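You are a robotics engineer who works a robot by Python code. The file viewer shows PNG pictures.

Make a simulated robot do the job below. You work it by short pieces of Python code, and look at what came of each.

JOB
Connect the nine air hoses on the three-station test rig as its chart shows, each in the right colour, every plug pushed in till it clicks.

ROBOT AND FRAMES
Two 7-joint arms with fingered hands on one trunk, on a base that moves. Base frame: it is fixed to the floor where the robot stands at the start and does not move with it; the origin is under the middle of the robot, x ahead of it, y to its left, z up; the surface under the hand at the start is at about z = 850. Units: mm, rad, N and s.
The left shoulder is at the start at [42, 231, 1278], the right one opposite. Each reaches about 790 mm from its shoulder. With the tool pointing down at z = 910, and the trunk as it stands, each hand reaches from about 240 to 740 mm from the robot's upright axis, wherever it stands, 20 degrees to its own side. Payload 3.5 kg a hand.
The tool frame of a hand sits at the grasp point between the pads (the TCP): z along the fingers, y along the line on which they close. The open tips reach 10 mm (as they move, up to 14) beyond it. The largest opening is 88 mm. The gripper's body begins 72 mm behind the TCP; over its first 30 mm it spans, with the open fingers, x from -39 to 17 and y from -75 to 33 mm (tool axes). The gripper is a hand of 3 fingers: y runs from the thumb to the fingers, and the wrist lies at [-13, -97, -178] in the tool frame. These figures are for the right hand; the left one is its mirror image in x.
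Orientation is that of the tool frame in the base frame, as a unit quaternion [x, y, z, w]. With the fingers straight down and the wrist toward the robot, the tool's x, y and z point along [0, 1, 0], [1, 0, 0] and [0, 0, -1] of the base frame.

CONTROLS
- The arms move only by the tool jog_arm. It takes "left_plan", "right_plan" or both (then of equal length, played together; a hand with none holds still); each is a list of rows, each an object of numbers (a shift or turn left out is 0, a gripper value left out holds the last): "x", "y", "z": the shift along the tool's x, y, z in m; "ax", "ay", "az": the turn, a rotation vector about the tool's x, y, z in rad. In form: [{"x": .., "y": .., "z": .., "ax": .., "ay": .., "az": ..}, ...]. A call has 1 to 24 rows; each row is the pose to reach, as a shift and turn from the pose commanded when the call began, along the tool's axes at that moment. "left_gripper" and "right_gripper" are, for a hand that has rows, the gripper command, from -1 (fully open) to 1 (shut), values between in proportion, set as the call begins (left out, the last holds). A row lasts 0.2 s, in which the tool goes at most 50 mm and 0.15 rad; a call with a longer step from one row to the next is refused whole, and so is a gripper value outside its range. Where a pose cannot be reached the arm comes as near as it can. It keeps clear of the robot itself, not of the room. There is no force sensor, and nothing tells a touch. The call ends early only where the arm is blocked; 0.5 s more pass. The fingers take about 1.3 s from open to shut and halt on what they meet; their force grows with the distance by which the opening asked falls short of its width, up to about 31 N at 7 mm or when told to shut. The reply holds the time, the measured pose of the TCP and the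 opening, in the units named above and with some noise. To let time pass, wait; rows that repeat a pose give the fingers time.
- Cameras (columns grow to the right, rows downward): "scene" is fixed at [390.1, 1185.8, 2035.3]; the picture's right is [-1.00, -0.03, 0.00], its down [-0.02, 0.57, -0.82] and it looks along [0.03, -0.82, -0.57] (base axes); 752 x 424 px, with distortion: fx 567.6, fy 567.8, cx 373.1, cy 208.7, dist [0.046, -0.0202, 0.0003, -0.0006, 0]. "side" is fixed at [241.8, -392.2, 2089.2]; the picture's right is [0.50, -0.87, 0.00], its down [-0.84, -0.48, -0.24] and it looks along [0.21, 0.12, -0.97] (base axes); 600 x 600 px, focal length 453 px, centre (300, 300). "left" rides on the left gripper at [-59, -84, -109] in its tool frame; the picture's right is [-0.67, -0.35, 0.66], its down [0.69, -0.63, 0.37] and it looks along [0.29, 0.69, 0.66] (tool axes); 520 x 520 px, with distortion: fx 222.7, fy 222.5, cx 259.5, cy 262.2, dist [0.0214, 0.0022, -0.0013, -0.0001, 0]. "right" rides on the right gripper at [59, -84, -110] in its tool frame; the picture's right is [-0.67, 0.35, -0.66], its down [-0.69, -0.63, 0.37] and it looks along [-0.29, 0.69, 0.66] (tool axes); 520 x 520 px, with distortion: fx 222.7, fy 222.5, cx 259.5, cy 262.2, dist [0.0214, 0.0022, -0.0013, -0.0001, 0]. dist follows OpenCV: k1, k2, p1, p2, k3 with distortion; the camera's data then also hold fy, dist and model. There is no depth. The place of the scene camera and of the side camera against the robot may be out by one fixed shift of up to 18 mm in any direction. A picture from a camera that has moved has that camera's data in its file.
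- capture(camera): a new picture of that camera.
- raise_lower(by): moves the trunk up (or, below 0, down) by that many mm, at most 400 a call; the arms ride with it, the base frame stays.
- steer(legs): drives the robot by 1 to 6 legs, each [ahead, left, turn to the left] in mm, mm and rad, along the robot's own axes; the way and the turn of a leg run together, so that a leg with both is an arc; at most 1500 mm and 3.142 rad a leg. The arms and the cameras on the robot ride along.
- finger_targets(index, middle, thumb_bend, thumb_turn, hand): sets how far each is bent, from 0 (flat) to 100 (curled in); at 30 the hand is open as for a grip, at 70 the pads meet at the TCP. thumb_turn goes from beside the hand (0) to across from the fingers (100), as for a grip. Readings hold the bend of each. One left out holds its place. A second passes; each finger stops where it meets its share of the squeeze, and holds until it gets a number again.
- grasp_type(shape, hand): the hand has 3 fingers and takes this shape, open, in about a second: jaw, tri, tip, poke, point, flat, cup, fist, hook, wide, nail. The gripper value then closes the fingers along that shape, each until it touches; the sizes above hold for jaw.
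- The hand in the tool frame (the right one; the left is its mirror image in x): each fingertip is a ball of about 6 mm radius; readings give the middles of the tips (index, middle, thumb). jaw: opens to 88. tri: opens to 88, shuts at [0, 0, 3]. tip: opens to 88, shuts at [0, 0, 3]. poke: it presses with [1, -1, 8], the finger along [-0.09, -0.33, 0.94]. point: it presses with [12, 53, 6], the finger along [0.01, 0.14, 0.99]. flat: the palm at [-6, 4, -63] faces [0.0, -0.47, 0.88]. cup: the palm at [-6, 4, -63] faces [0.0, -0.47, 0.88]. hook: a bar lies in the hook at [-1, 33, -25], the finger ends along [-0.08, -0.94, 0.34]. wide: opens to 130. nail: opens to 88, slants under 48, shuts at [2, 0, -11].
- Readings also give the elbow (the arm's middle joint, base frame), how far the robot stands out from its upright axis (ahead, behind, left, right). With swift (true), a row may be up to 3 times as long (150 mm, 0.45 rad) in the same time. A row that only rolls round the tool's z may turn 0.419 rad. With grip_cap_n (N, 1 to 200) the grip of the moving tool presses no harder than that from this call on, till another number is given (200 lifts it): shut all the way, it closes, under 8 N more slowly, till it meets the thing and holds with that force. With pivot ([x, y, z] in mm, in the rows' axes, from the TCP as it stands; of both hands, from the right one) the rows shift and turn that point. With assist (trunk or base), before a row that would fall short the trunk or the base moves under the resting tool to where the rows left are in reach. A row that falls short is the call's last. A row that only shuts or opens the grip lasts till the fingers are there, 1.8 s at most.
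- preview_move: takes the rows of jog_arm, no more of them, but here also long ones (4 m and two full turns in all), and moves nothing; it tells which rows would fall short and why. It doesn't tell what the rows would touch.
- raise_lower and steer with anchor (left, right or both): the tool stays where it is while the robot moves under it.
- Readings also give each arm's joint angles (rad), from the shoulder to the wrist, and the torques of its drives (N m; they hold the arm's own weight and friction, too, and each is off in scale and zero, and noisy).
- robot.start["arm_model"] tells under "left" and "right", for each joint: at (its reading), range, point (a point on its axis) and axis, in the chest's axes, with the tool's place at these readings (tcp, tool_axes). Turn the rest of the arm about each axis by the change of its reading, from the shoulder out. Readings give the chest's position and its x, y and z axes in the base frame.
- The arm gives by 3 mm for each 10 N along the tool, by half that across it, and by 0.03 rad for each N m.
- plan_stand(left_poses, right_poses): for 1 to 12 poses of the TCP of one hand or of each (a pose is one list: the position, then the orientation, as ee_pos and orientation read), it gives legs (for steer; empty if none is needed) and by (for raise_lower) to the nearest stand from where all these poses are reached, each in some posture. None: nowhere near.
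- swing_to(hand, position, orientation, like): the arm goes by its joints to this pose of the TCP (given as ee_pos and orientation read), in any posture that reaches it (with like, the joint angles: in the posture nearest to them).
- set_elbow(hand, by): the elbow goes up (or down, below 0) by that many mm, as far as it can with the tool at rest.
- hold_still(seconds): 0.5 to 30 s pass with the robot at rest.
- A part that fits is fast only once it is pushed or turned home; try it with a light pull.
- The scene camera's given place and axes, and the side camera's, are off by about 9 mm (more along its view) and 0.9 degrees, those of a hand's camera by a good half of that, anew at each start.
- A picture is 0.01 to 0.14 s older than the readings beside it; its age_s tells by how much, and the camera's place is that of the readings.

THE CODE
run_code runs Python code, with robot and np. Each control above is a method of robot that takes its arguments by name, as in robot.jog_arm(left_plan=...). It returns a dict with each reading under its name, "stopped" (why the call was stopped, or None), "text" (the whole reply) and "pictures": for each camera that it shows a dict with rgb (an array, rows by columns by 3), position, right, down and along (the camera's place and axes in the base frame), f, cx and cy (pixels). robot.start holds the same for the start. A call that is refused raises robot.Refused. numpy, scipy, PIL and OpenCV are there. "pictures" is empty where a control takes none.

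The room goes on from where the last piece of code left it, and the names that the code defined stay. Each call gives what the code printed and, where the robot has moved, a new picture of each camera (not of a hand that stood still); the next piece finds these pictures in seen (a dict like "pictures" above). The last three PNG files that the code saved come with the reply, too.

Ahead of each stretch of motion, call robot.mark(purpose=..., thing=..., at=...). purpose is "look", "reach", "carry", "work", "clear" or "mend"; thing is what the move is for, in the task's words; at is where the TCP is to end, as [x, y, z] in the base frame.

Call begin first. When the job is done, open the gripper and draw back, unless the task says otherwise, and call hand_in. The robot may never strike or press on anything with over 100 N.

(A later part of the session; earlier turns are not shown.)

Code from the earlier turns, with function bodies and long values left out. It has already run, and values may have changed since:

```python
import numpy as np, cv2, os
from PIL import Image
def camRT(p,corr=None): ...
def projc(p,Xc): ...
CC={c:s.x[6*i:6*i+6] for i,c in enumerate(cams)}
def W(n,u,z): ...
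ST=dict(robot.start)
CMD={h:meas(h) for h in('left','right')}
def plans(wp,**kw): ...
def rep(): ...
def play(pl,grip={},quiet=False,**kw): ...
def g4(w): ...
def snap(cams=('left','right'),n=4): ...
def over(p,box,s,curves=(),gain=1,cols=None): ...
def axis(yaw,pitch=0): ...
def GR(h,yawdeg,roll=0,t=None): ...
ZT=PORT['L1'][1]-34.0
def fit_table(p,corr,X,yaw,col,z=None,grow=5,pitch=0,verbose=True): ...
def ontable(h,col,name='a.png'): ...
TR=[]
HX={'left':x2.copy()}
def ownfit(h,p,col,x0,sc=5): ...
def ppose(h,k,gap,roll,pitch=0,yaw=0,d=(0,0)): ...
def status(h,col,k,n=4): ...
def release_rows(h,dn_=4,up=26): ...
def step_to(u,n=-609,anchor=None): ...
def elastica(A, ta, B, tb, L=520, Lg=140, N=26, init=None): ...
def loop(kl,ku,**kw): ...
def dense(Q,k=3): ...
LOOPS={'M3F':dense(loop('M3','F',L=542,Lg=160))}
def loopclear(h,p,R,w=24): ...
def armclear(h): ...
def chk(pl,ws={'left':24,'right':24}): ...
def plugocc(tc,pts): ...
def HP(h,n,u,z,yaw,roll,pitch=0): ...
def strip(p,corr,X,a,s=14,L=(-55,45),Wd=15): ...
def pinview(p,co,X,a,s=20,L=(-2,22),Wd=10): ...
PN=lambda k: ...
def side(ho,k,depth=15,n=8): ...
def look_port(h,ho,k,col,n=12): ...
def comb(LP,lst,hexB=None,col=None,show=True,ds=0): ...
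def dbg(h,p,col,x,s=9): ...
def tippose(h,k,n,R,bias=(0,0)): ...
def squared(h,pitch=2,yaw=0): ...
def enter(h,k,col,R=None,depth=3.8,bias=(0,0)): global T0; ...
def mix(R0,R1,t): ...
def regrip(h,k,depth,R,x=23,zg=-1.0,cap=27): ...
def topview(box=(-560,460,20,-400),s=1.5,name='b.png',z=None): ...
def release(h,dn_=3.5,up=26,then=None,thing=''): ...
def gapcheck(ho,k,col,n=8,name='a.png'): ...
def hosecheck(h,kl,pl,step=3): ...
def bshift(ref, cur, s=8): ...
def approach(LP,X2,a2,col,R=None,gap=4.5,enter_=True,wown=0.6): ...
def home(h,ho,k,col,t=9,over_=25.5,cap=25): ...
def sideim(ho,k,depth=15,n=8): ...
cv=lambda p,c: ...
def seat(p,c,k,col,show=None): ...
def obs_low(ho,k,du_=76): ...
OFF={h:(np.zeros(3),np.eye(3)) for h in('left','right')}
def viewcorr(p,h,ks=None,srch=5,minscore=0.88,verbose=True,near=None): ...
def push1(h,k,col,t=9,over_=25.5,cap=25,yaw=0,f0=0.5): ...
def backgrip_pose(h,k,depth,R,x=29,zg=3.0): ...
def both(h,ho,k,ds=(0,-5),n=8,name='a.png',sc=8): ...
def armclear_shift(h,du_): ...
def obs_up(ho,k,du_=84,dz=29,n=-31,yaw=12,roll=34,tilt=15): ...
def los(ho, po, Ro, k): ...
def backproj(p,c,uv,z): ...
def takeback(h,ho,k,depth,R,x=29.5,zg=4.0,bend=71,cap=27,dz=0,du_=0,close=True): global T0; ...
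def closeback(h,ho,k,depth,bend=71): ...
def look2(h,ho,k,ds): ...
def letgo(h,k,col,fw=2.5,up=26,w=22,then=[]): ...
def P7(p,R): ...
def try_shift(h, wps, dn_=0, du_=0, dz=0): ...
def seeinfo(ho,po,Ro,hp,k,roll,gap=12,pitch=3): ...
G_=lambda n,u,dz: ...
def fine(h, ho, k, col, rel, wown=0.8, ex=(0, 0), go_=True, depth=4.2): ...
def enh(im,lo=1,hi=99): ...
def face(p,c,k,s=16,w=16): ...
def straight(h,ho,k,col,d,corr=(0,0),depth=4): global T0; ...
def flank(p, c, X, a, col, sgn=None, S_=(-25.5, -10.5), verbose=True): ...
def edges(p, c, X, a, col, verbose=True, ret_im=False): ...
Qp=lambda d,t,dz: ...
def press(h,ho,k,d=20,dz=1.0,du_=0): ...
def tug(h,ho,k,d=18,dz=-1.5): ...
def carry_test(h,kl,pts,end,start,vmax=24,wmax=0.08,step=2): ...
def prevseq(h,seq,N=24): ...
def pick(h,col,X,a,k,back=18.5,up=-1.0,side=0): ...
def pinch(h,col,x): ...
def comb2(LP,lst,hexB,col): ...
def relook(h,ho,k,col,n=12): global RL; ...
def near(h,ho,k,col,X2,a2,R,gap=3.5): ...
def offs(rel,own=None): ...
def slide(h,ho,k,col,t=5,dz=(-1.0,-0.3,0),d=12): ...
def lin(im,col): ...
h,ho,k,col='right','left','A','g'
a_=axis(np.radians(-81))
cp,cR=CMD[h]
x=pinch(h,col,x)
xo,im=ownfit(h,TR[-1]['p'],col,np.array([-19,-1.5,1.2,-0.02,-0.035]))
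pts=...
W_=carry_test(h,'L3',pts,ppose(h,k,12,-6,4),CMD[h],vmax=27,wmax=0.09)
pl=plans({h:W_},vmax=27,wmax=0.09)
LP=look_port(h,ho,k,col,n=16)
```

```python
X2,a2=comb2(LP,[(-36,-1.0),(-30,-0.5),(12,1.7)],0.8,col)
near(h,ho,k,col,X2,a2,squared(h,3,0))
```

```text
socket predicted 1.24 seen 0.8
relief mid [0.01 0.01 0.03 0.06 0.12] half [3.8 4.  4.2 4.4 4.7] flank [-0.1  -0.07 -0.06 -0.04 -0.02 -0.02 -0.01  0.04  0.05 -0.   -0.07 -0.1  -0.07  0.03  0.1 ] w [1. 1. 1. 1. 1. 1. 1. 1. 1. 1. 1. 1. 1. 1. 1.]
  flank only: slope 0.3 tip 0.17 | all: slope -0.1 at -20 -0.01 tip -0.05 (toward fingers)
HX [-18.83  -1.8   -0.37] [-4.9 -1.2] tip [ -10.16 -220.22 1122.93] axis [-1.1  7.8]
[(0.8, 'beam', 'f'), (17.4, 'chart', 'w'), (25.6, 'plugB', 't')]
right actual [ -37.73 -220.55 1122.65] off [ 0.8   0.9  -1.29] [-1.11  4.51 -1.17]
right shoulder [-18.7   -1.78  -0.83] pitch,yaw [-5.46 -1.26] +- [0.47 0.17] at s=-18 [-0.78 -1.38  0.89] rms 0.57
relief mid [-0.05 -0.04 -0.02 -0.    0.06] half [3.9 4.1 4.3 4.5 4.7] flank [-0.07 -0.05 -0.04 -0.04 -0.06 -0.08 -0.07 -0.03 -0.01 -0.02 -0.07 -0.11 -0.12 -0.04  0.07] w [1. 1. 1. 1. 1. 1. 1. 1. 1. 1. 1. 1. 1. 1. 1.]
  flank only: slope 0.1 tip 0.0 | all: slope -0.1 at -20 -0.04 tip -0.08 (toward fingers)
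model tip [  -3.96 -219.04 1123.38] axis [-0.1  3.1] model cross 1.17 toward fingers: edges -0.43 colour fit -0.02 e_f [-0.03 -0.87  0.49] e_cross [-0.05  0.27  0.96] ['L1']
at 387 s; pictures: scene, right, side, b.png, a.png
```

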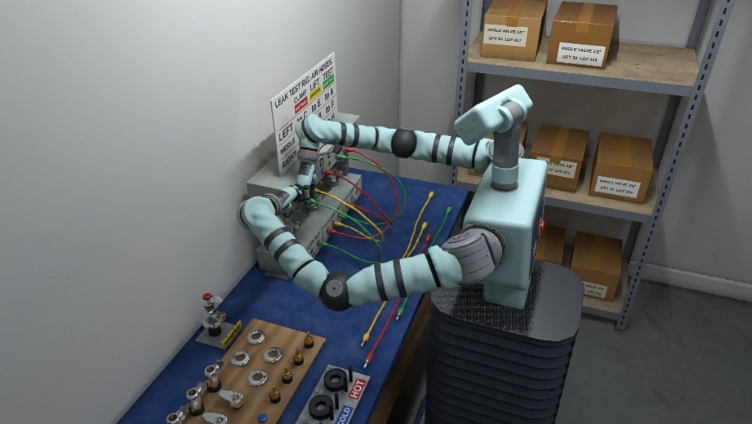

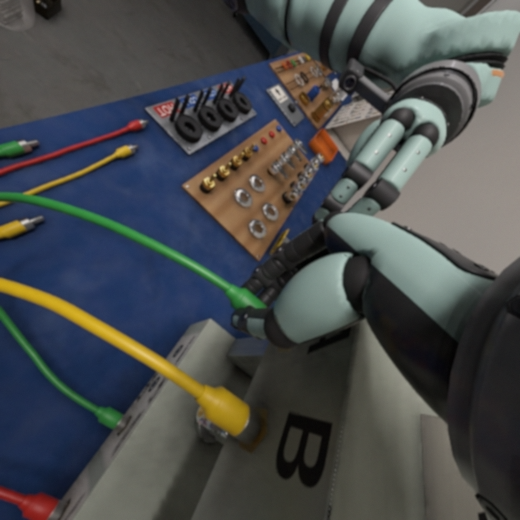

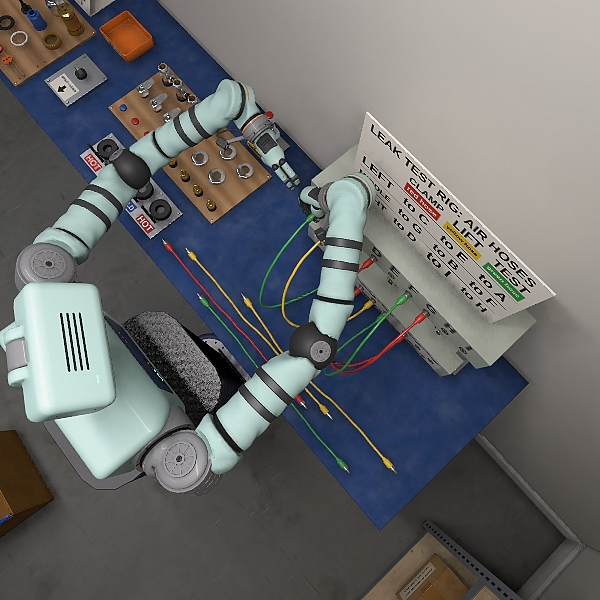

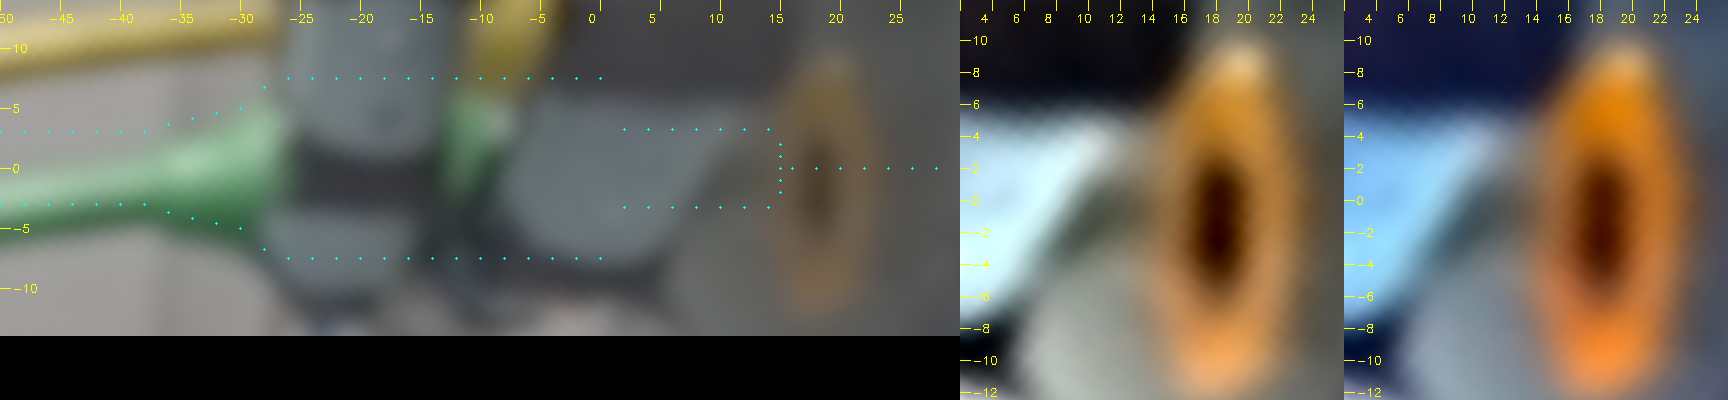

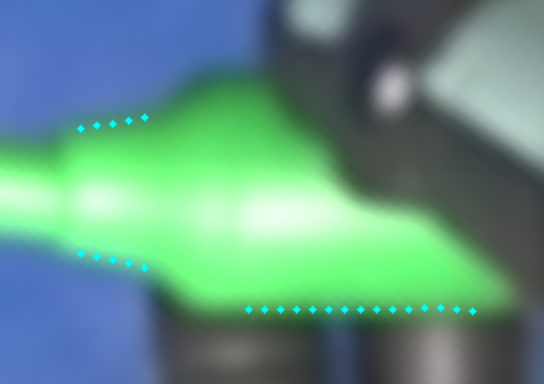

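```python
o=offs(1.0); print(o)
r=straight(h,ho,k,col,RL['gap']+4.2,-o*0.85)
```

```text
[0.92 0.78]
right shoulder [-18.65  -1.7   -0.57] pitch,yaw [-5.06 -1.22] +- [0.47 0.17] at s=-18 [-0.72 -1.32  1.01] rms 0.59
hand pushes (n,u,z) [ 0.92 -0.71 -0.36] res [ 0.27  0.01 -0.27  0.03  0.01 -0.   -0.04]
TCP [ -30.7 -222.1 1121.5] lag [-1.1 -0.8 -0.5] depth 3.1 tip [-220.7 1122.6] w 8.8 [[4.6, 10.5, 2.8], [-10.3, 9.4, 2.1], [0.2, -12.2, 2.4]]
at 388 s; pictures: scene, right, side, t.png, a.png
```

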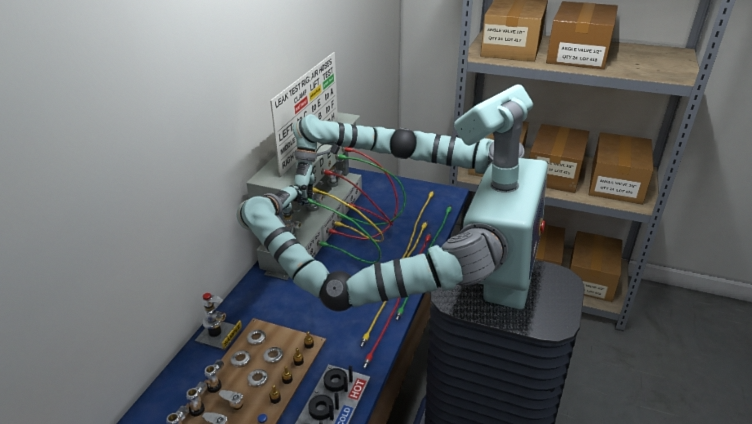

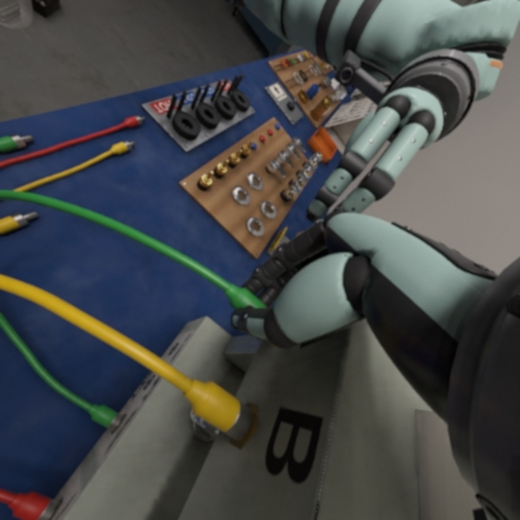

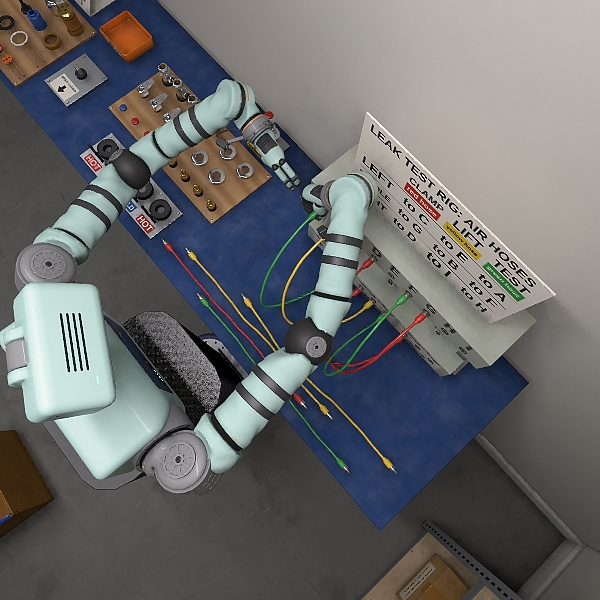

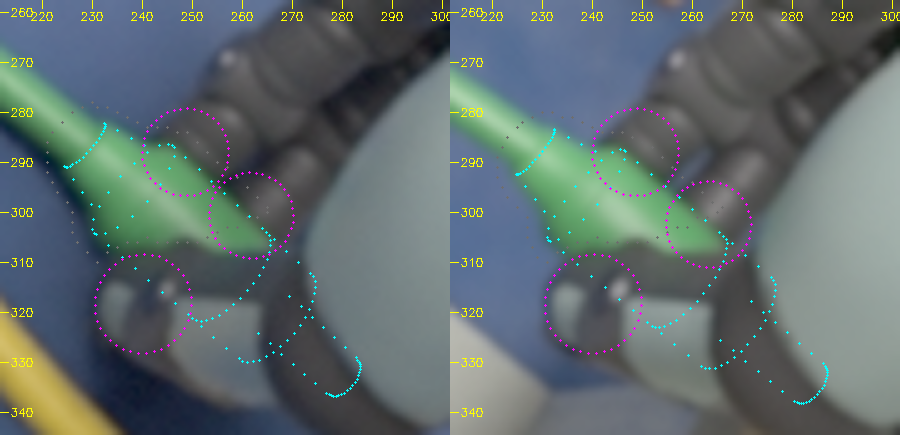

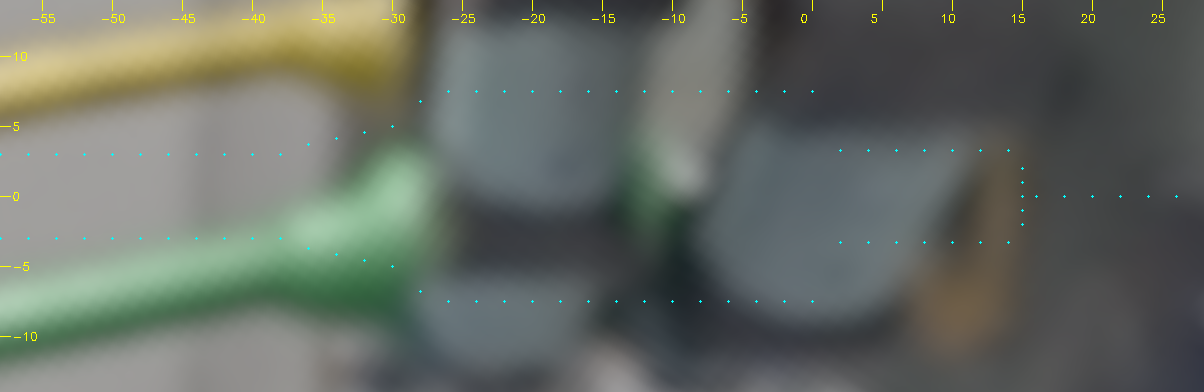

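```python
d_=slide(h,ho,k,col,t=6); print(d_); side(ho,k,9)
```

```text
[(5.7, 'beam', 'f'), (26.0, 'plugB', 't'), (35.4, 'chart', 'w')] [ 1.7 -0.2  0.5]
right shoulder [-17.66  -1.6    2.65] pitch,yaw [ 2.87 -0.96] +- [0.3  0.16] at s=-18 [ 0.31 -1.3   1.75] rms 0.6
hand pushes (n,u,z) [ 8.69 -0.61  0.44] res [ 0.39 -0.82  0.22 -0.18 -0.04 -0.08 -0.07]
TCP [ -24.3 -222.4 1122. ] lag [-2.4 -0.8 -1.4] depth 8.5 tip [-220.8 1120.9] w 8.0 [[3.5, 8.4, 3.5], [-10.1, 8.6, 2.7], [1.2, -12.5, 2.7]]
8.487660308054302
at 389 s; pictures: scene, right, side, t.png, a.png
```

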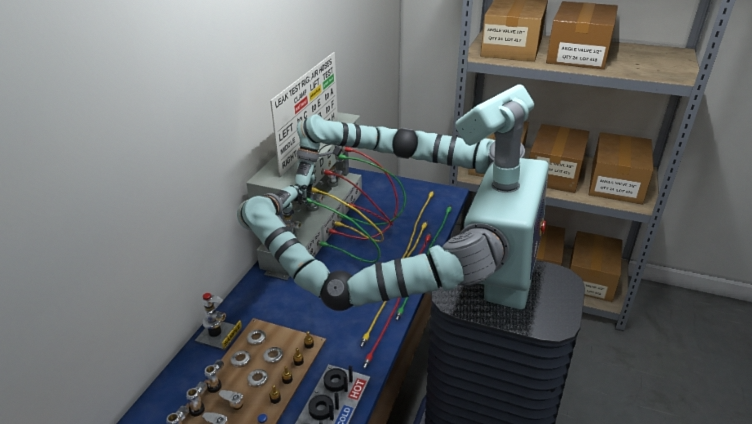

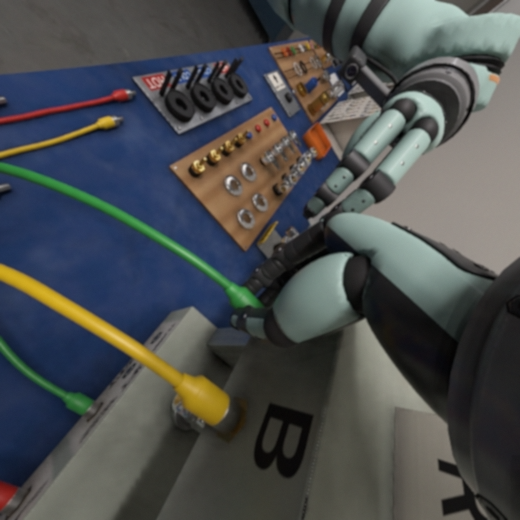

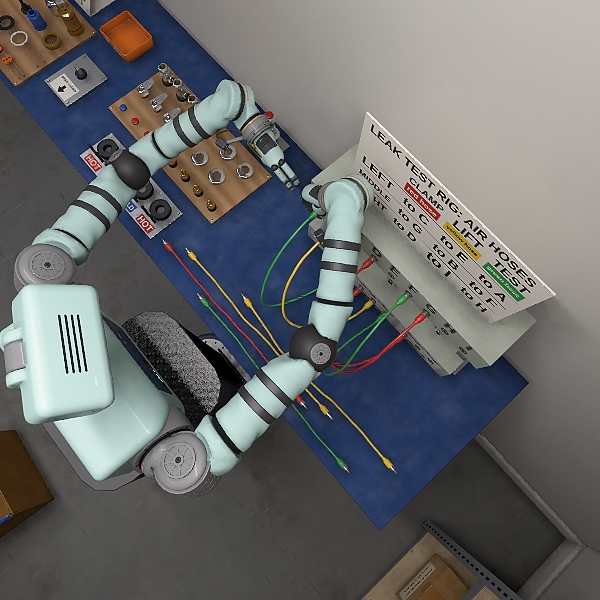

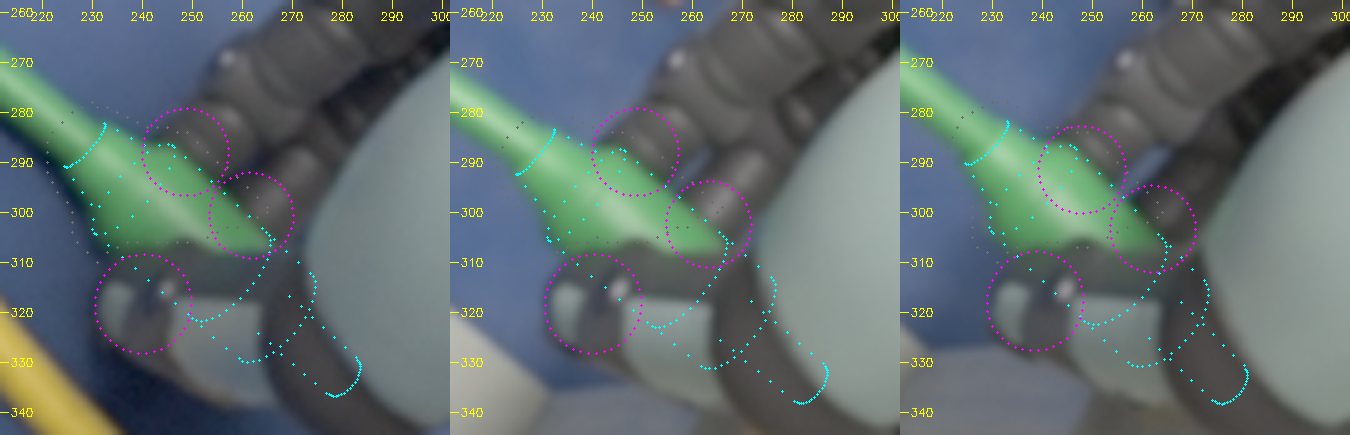

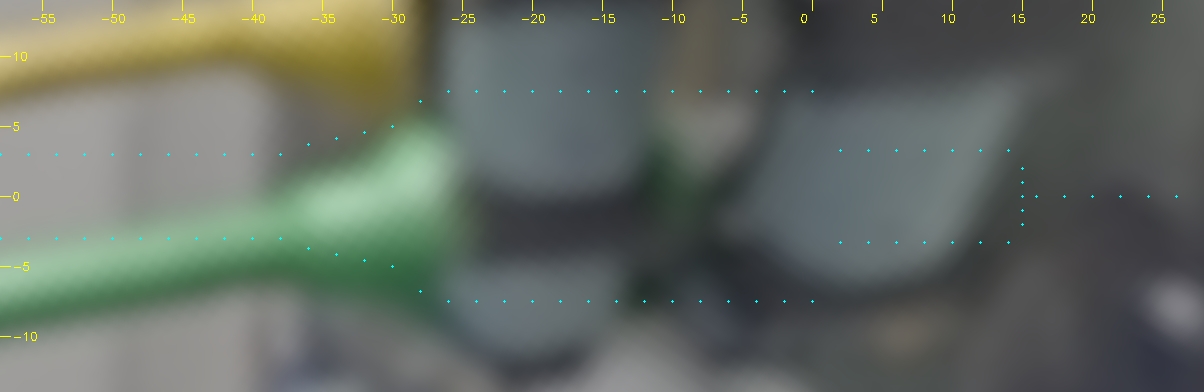

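```python
takeback(h,ho,k,min(d_,9.3),GR(h,0,-6,10),dz=-1.5,x=30)
```

```text
shift [-15.1   1.3  -0.6] turn 5.9 [(10.1, 'beam', 'f'), (20.5, 'plugB', 't'), (57.6, 'chart', 'w')]
open at [ -37.9 -222.1 1120.7] wanted [ -37.  -220.2 1122.8]
hand pushes (n,u,z) [ 2.17 -2.11 -2.12] res [-0.6   0.75  0.02  0.41  0.    0.08  0.01]
[[5.3, 7.2, 4.0], [-9.0, 15.5, 3.2], [1.3, -7.0, 3.4]] [67.0, 61.0, 70.0, 100.0] 391.5
TCP [ -38.9 -221.  1122.6] lag [-1.9 -0.8 -0.2] pinch [ -41.6 -220.6 1118.4] port [-220.  1122.4]
at 392 s; pictures: scene, right, side, b.png, a.png
```

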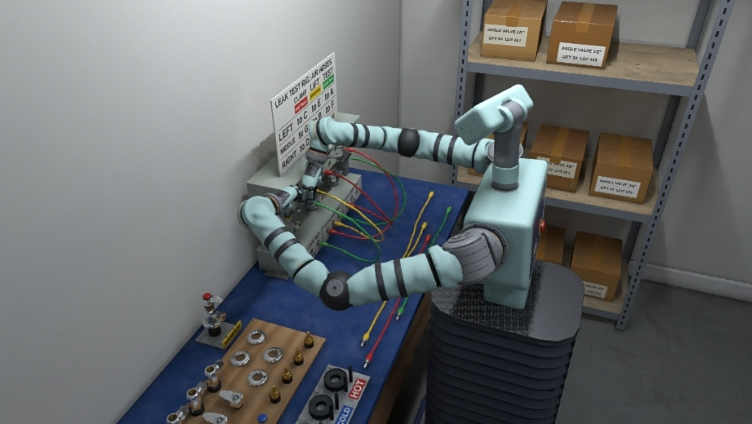

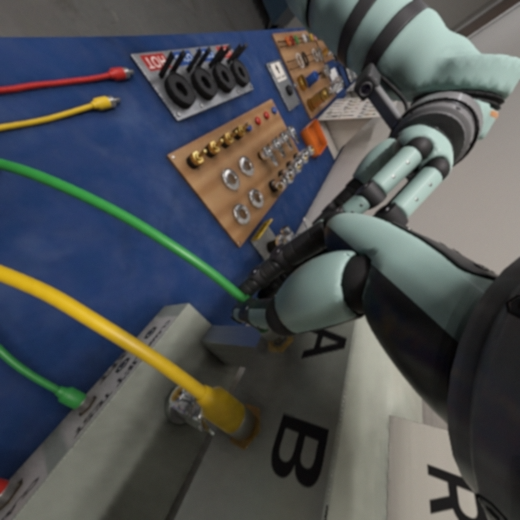

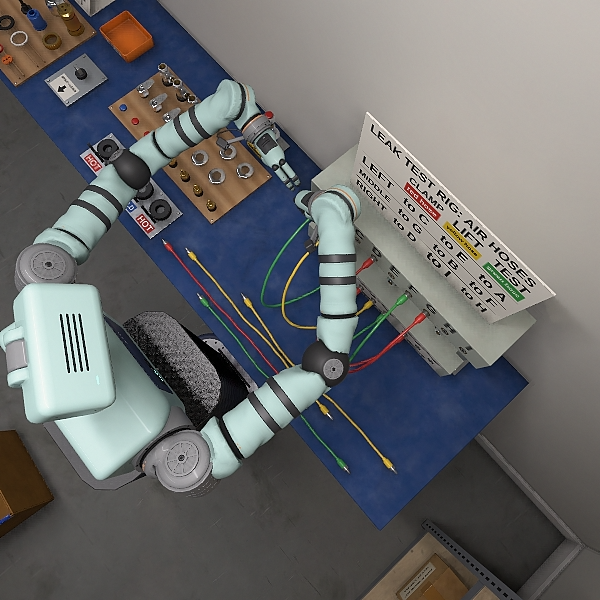

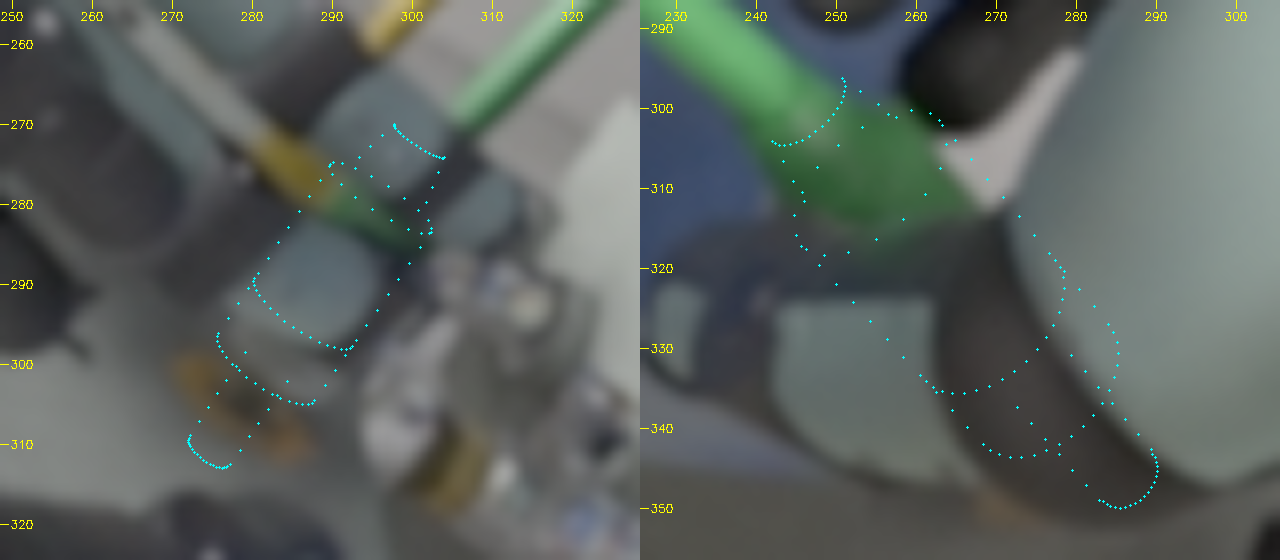

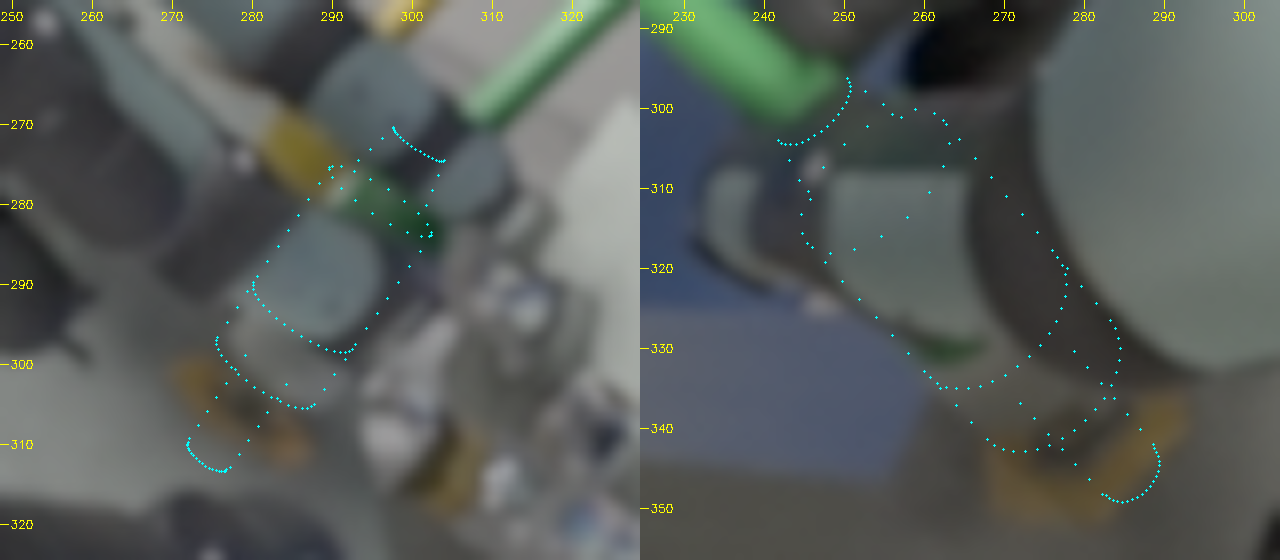

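```python
S,C=press(h,ho,k,d=20.5,dz=2.2,du_=0.4)
```

```text
hand pushes (n,u,z) [28.3  -2.67  0.26] res [ 0.06  0.43 -0.42  1.34 -0.13  0.01  0.  ]
[[5.8, 7.6, 4.2], [-9.0, 15.5, 3.2], [4.8, -8.9, 3.5]] [67.0, 61.0, 68.0, 100.0] 393.4
TCP [ -24.6 -220.5 1126.4] lag [-8.1 -0.7  1.4] pinch [ -29.2 -219.4 1121.9] port [-220.  1122.4]
at 393 s; pictures: scene, right, left, side, a.png
```

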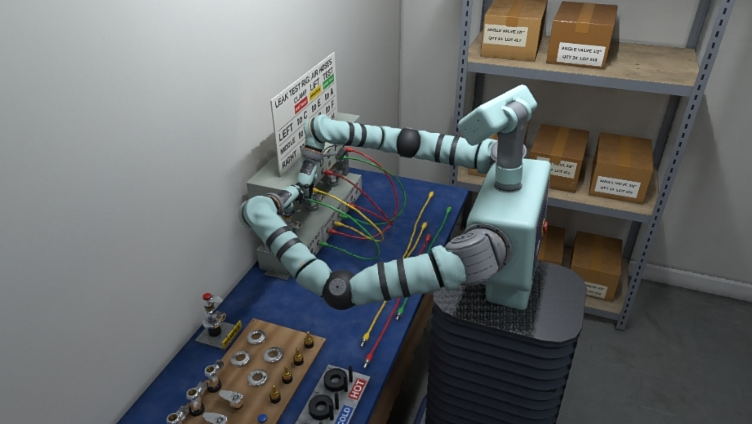

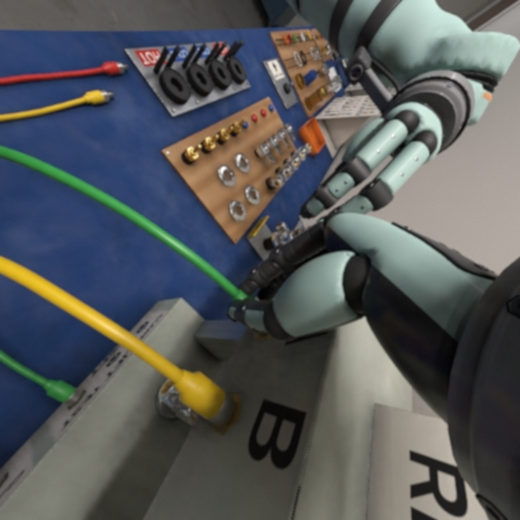

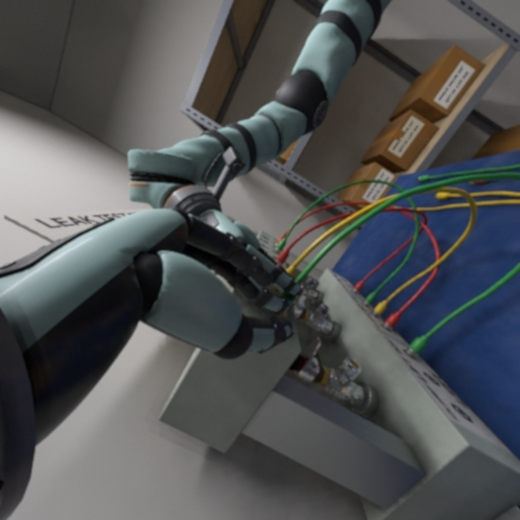

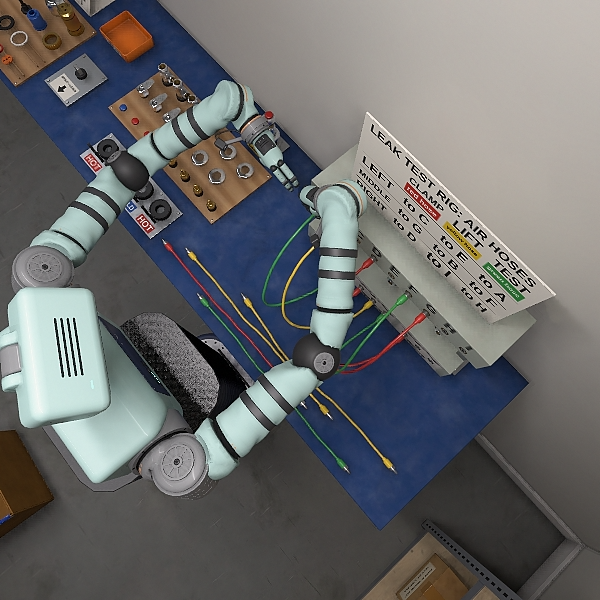

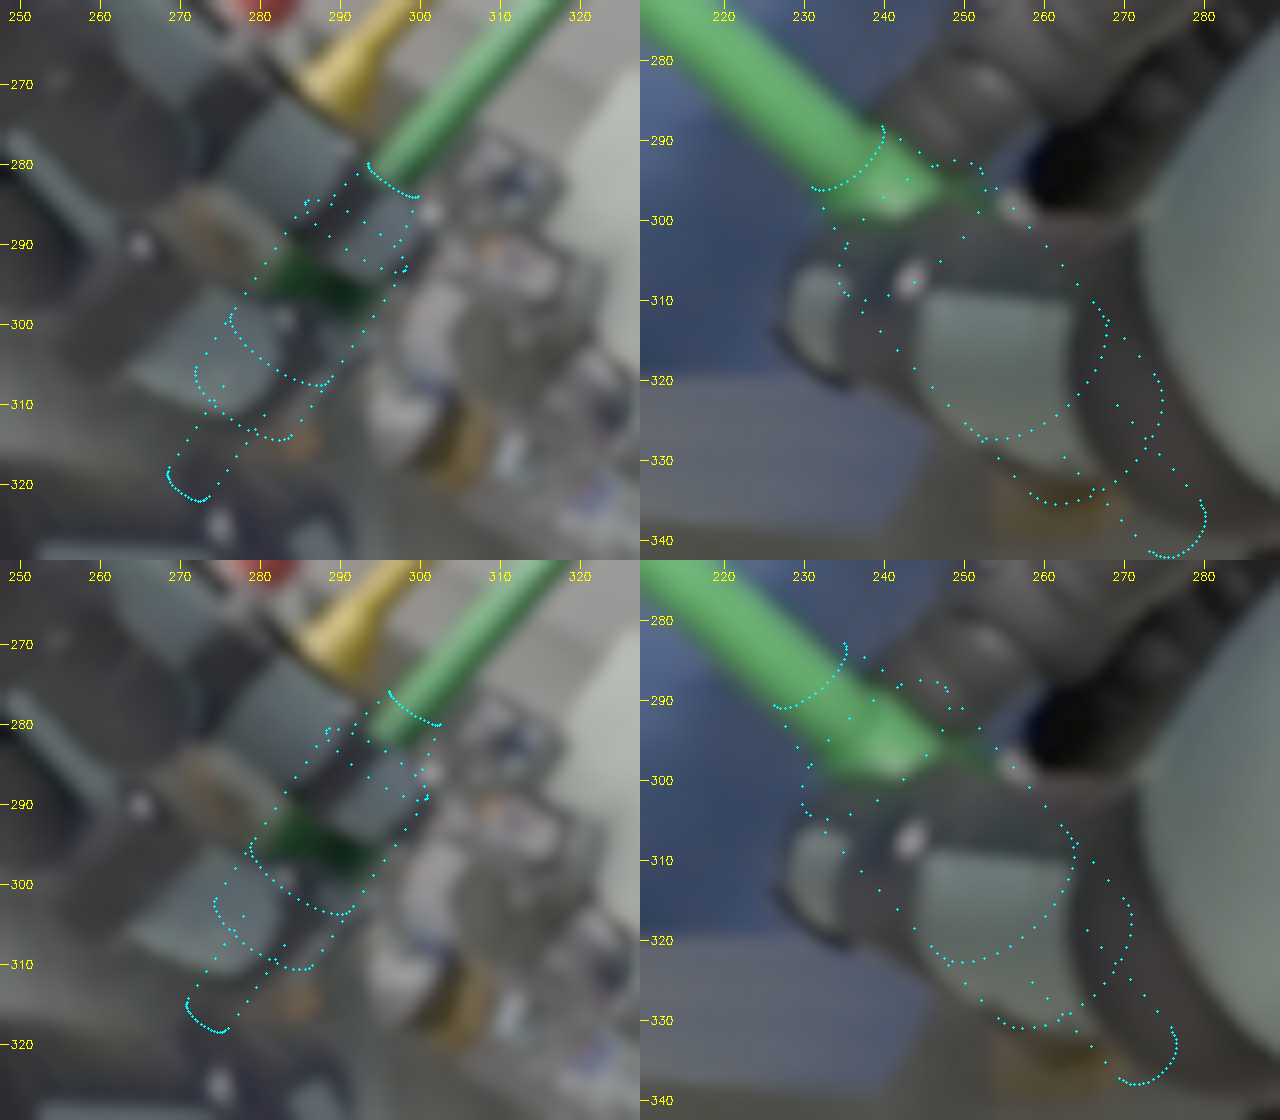

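```python
S,C=tug(h,ho,k,d=17,dz=-1.2)
```

```text
hand pushes (n,u,z) [-6.56 -0.1  -2.36] res [-0.63  1.12 -0.13  0.31  0.03  0.12  0.06]
[[6.0, 8.0, 4.7], [-9.3, 10.1, 3.2], [1.4, -7.3, 2.1]] [68.0, 65.0, 68.0, 100.0] 394.6
TCP [ -31.3 -220.  1123.7] lag [ 2.3 -0.2 -0.1] pinch [ -34.3 -220.  1119.7] port [-220.  1122.4]
at 395 s; pictures: scene, right, left, side, a.png
```

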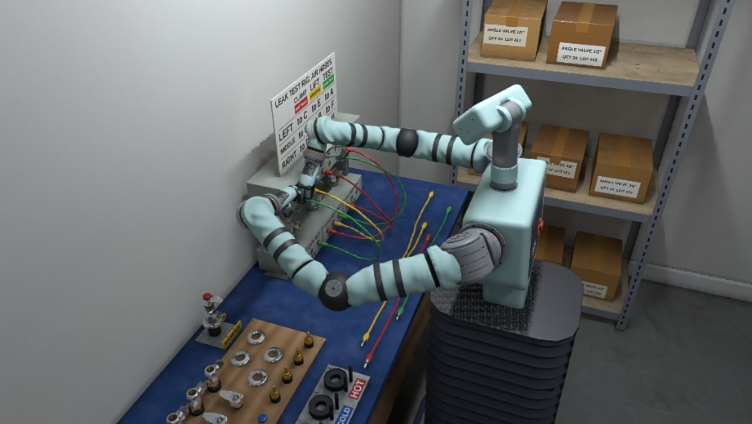

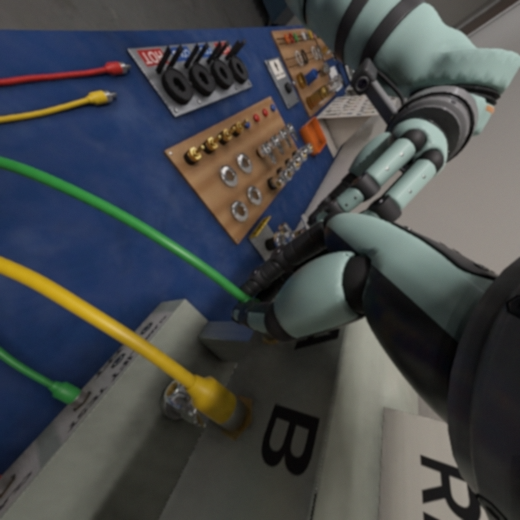

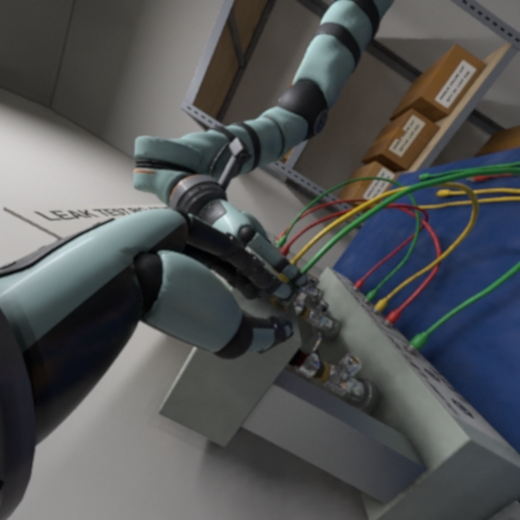

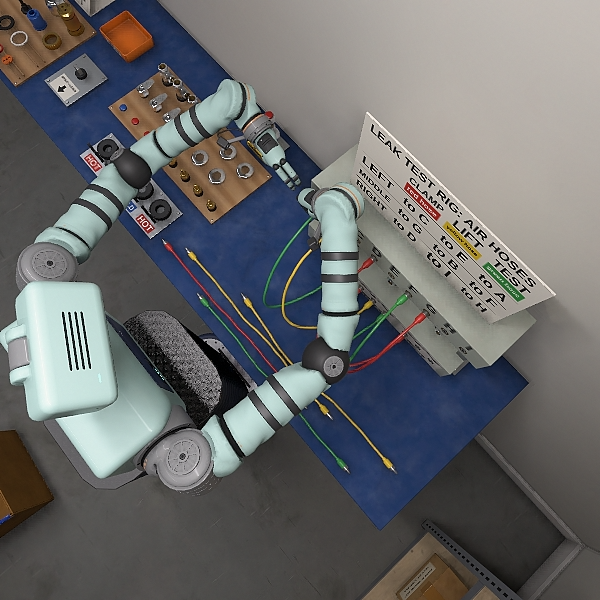

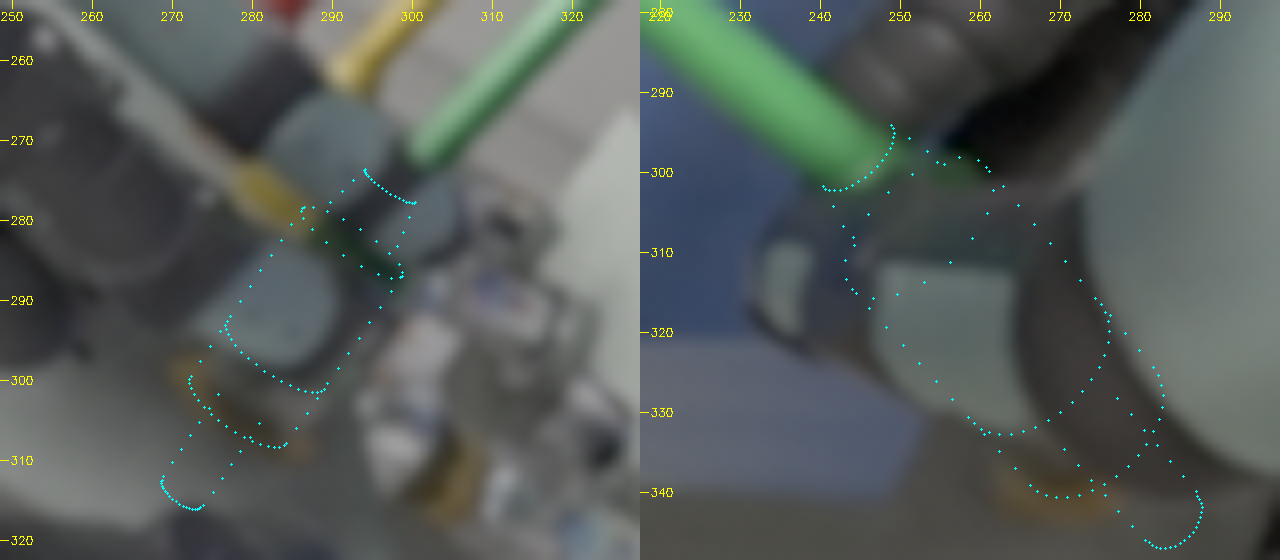

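```python
letgo(h,k,col,w=22)
q,co=gapcheck(ho,k,col); seat(q,co,k,col)
LOOPS['L3A']=dense(loop('L3','A',L=542,Lg=160))
P=topview()
rep()
```

```text
A left shoulder n -0.96 lat [ 0.2 -0.2] [0.4 1.8] dist 238.0 behind 22.0 rms 0.62
left nuz [ -32.4 -303.9 1154. ] err [-1.4  0.1  0.6] rot(mrad) [-7.  1.  0.] w 25.2 q [1.164, 0.703, -0.443, 1.162, 2.574, -1.59, -0.789] elbow [-285. -573. 1146.]
right nuz [ -40.3 -221.4 1151.8] err [-1.1  1.9  1.2] rot(mrad) [-0. -0. -2.] w 23.4 q [1.6, 0.459, -0.819, 1.086, 2.101, -1.735, -0.182] elbow [-251.   50. 1238.]
clock 396.0 chest [-608.3 -208.  1209.3]
at 396 s; pictures: scene, right, side, a.png, b.png
```

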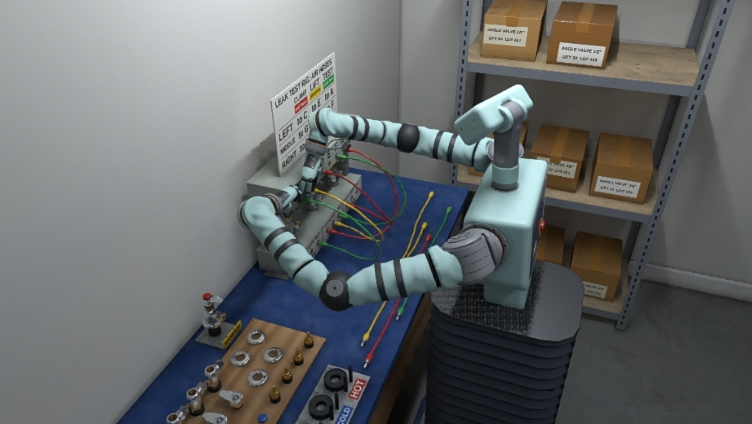

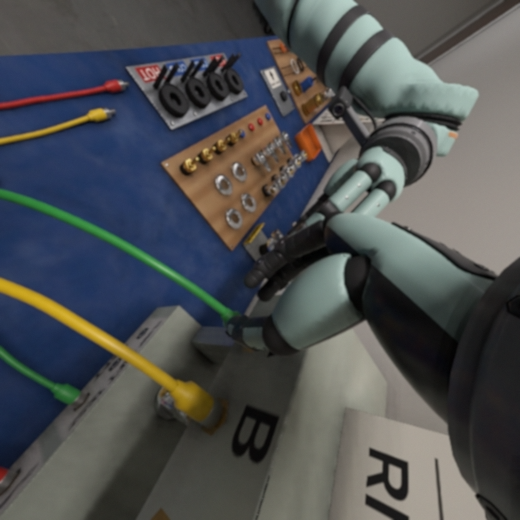

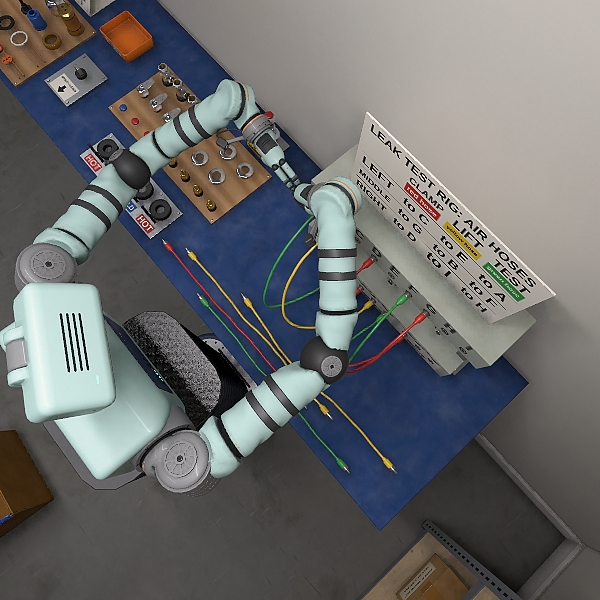

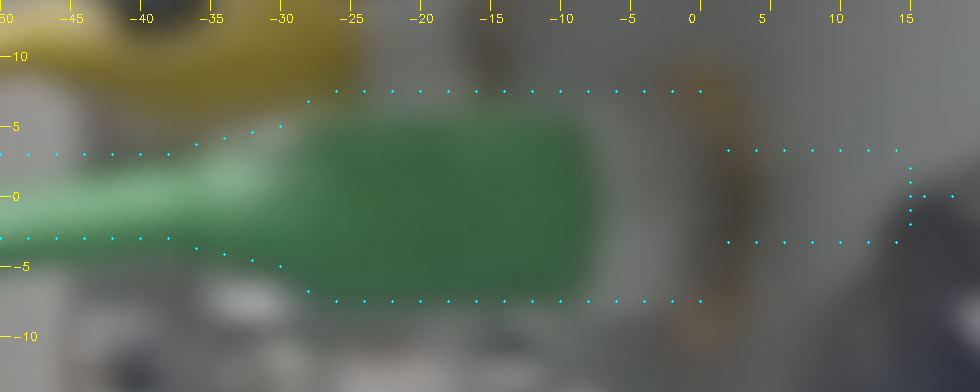

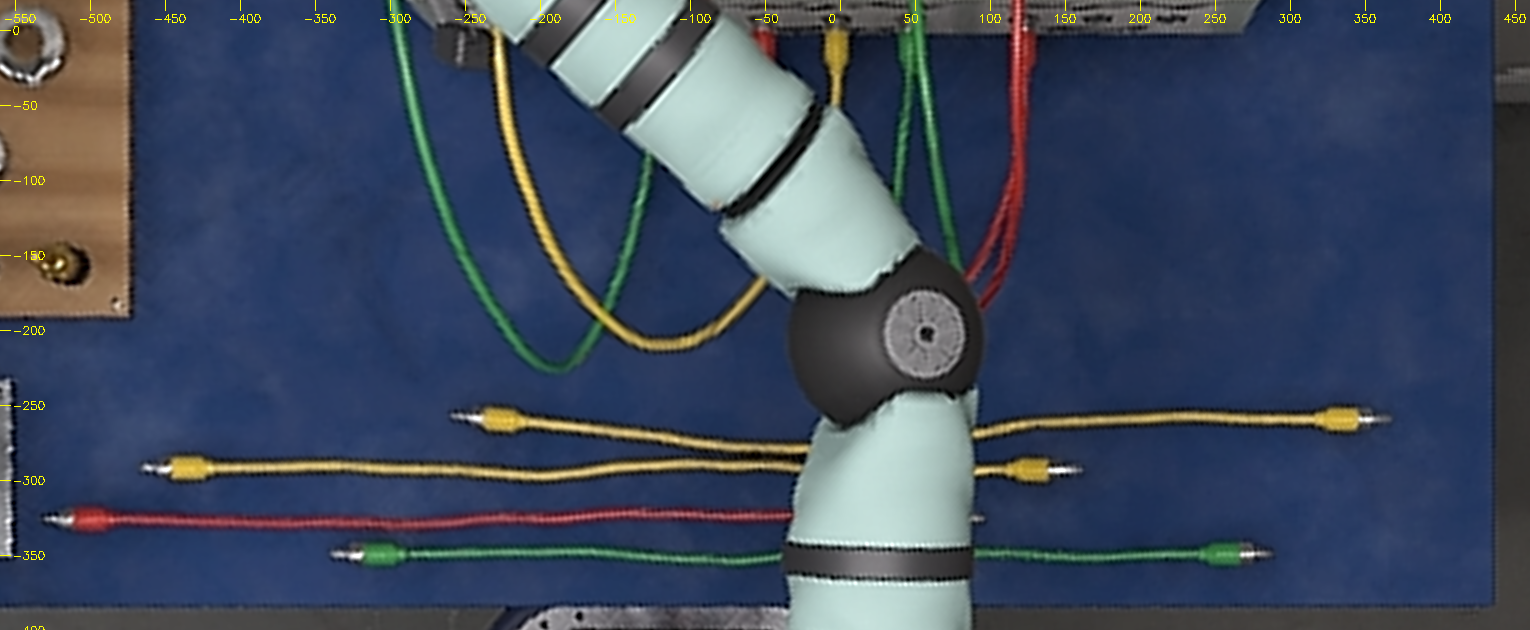

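```python
S=snap(('side','scene'),8)
f=fit_table(S['side'],CC['side'],W(-257,-243,ZT+7.5),np.radians(86),'y'); f2=fit_table(S['scene'],CC['scene'],f[0],np.radians(86),'y')
L=LOOPS['L3A']; print(L[::len(L)//14].round())
```

```text
plug [-257.57 -242.43] yaw deg 85.4 rms 2.99
code20:48: RuntimeWarning: divide by zero encountered in scalar divide
  dx=-np.linalg.solve(J.T@J+1e-6*np.eye(len(x)),J.T@r); dx*=min(1,8/np.abs(dx).max())
plug [-257.57 -242.43] yaw deg 86.0 rms 0.0
[[ -36. -122.  886.]
 [ -70. -123.  884.]
 [-103. -126.  881.]
 [-137. -132.  880.]
 [-169. -142.  885.]
 [-197. -155.  897.]
 [-220. -170.  917.]
 [-232. -185.  944.]
 [-235. -199.  975.]
 [-227. -210. 1006.]
 [-211. -217. 1035.]
 [-189. -221. 1060.]
 [-163. -223. 1081.]
 [-134. -223. 1098.]
 [-102. -222. 1111.]
 [ -70. -221. 1119.]
 [ -36. -220. 1122.]]
at 396 s; pictures: none, as the robot has not moved
```

```python
def pw(p,c,X):
    R_,t_=camRT(p,c); return projc(p,(np.atleast_2d(X)-t_)@R_)
def Wn(L): return np.array([W(*l) for l in L])
ims=[]
for cam,box,s_ in(('side',(240,200,400,360),4),('scene',(290,130,450,290),4)):
    ims.append(over(S[cam],box,s_,[pw(S[cam],CC[cam],Wn(L[::3])) for L in LOOPS.values()],1.3))
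Image.fromarray(np.hstack(ims)).save('a.png')
```

```text
at 396 s; pictures: a.png
```

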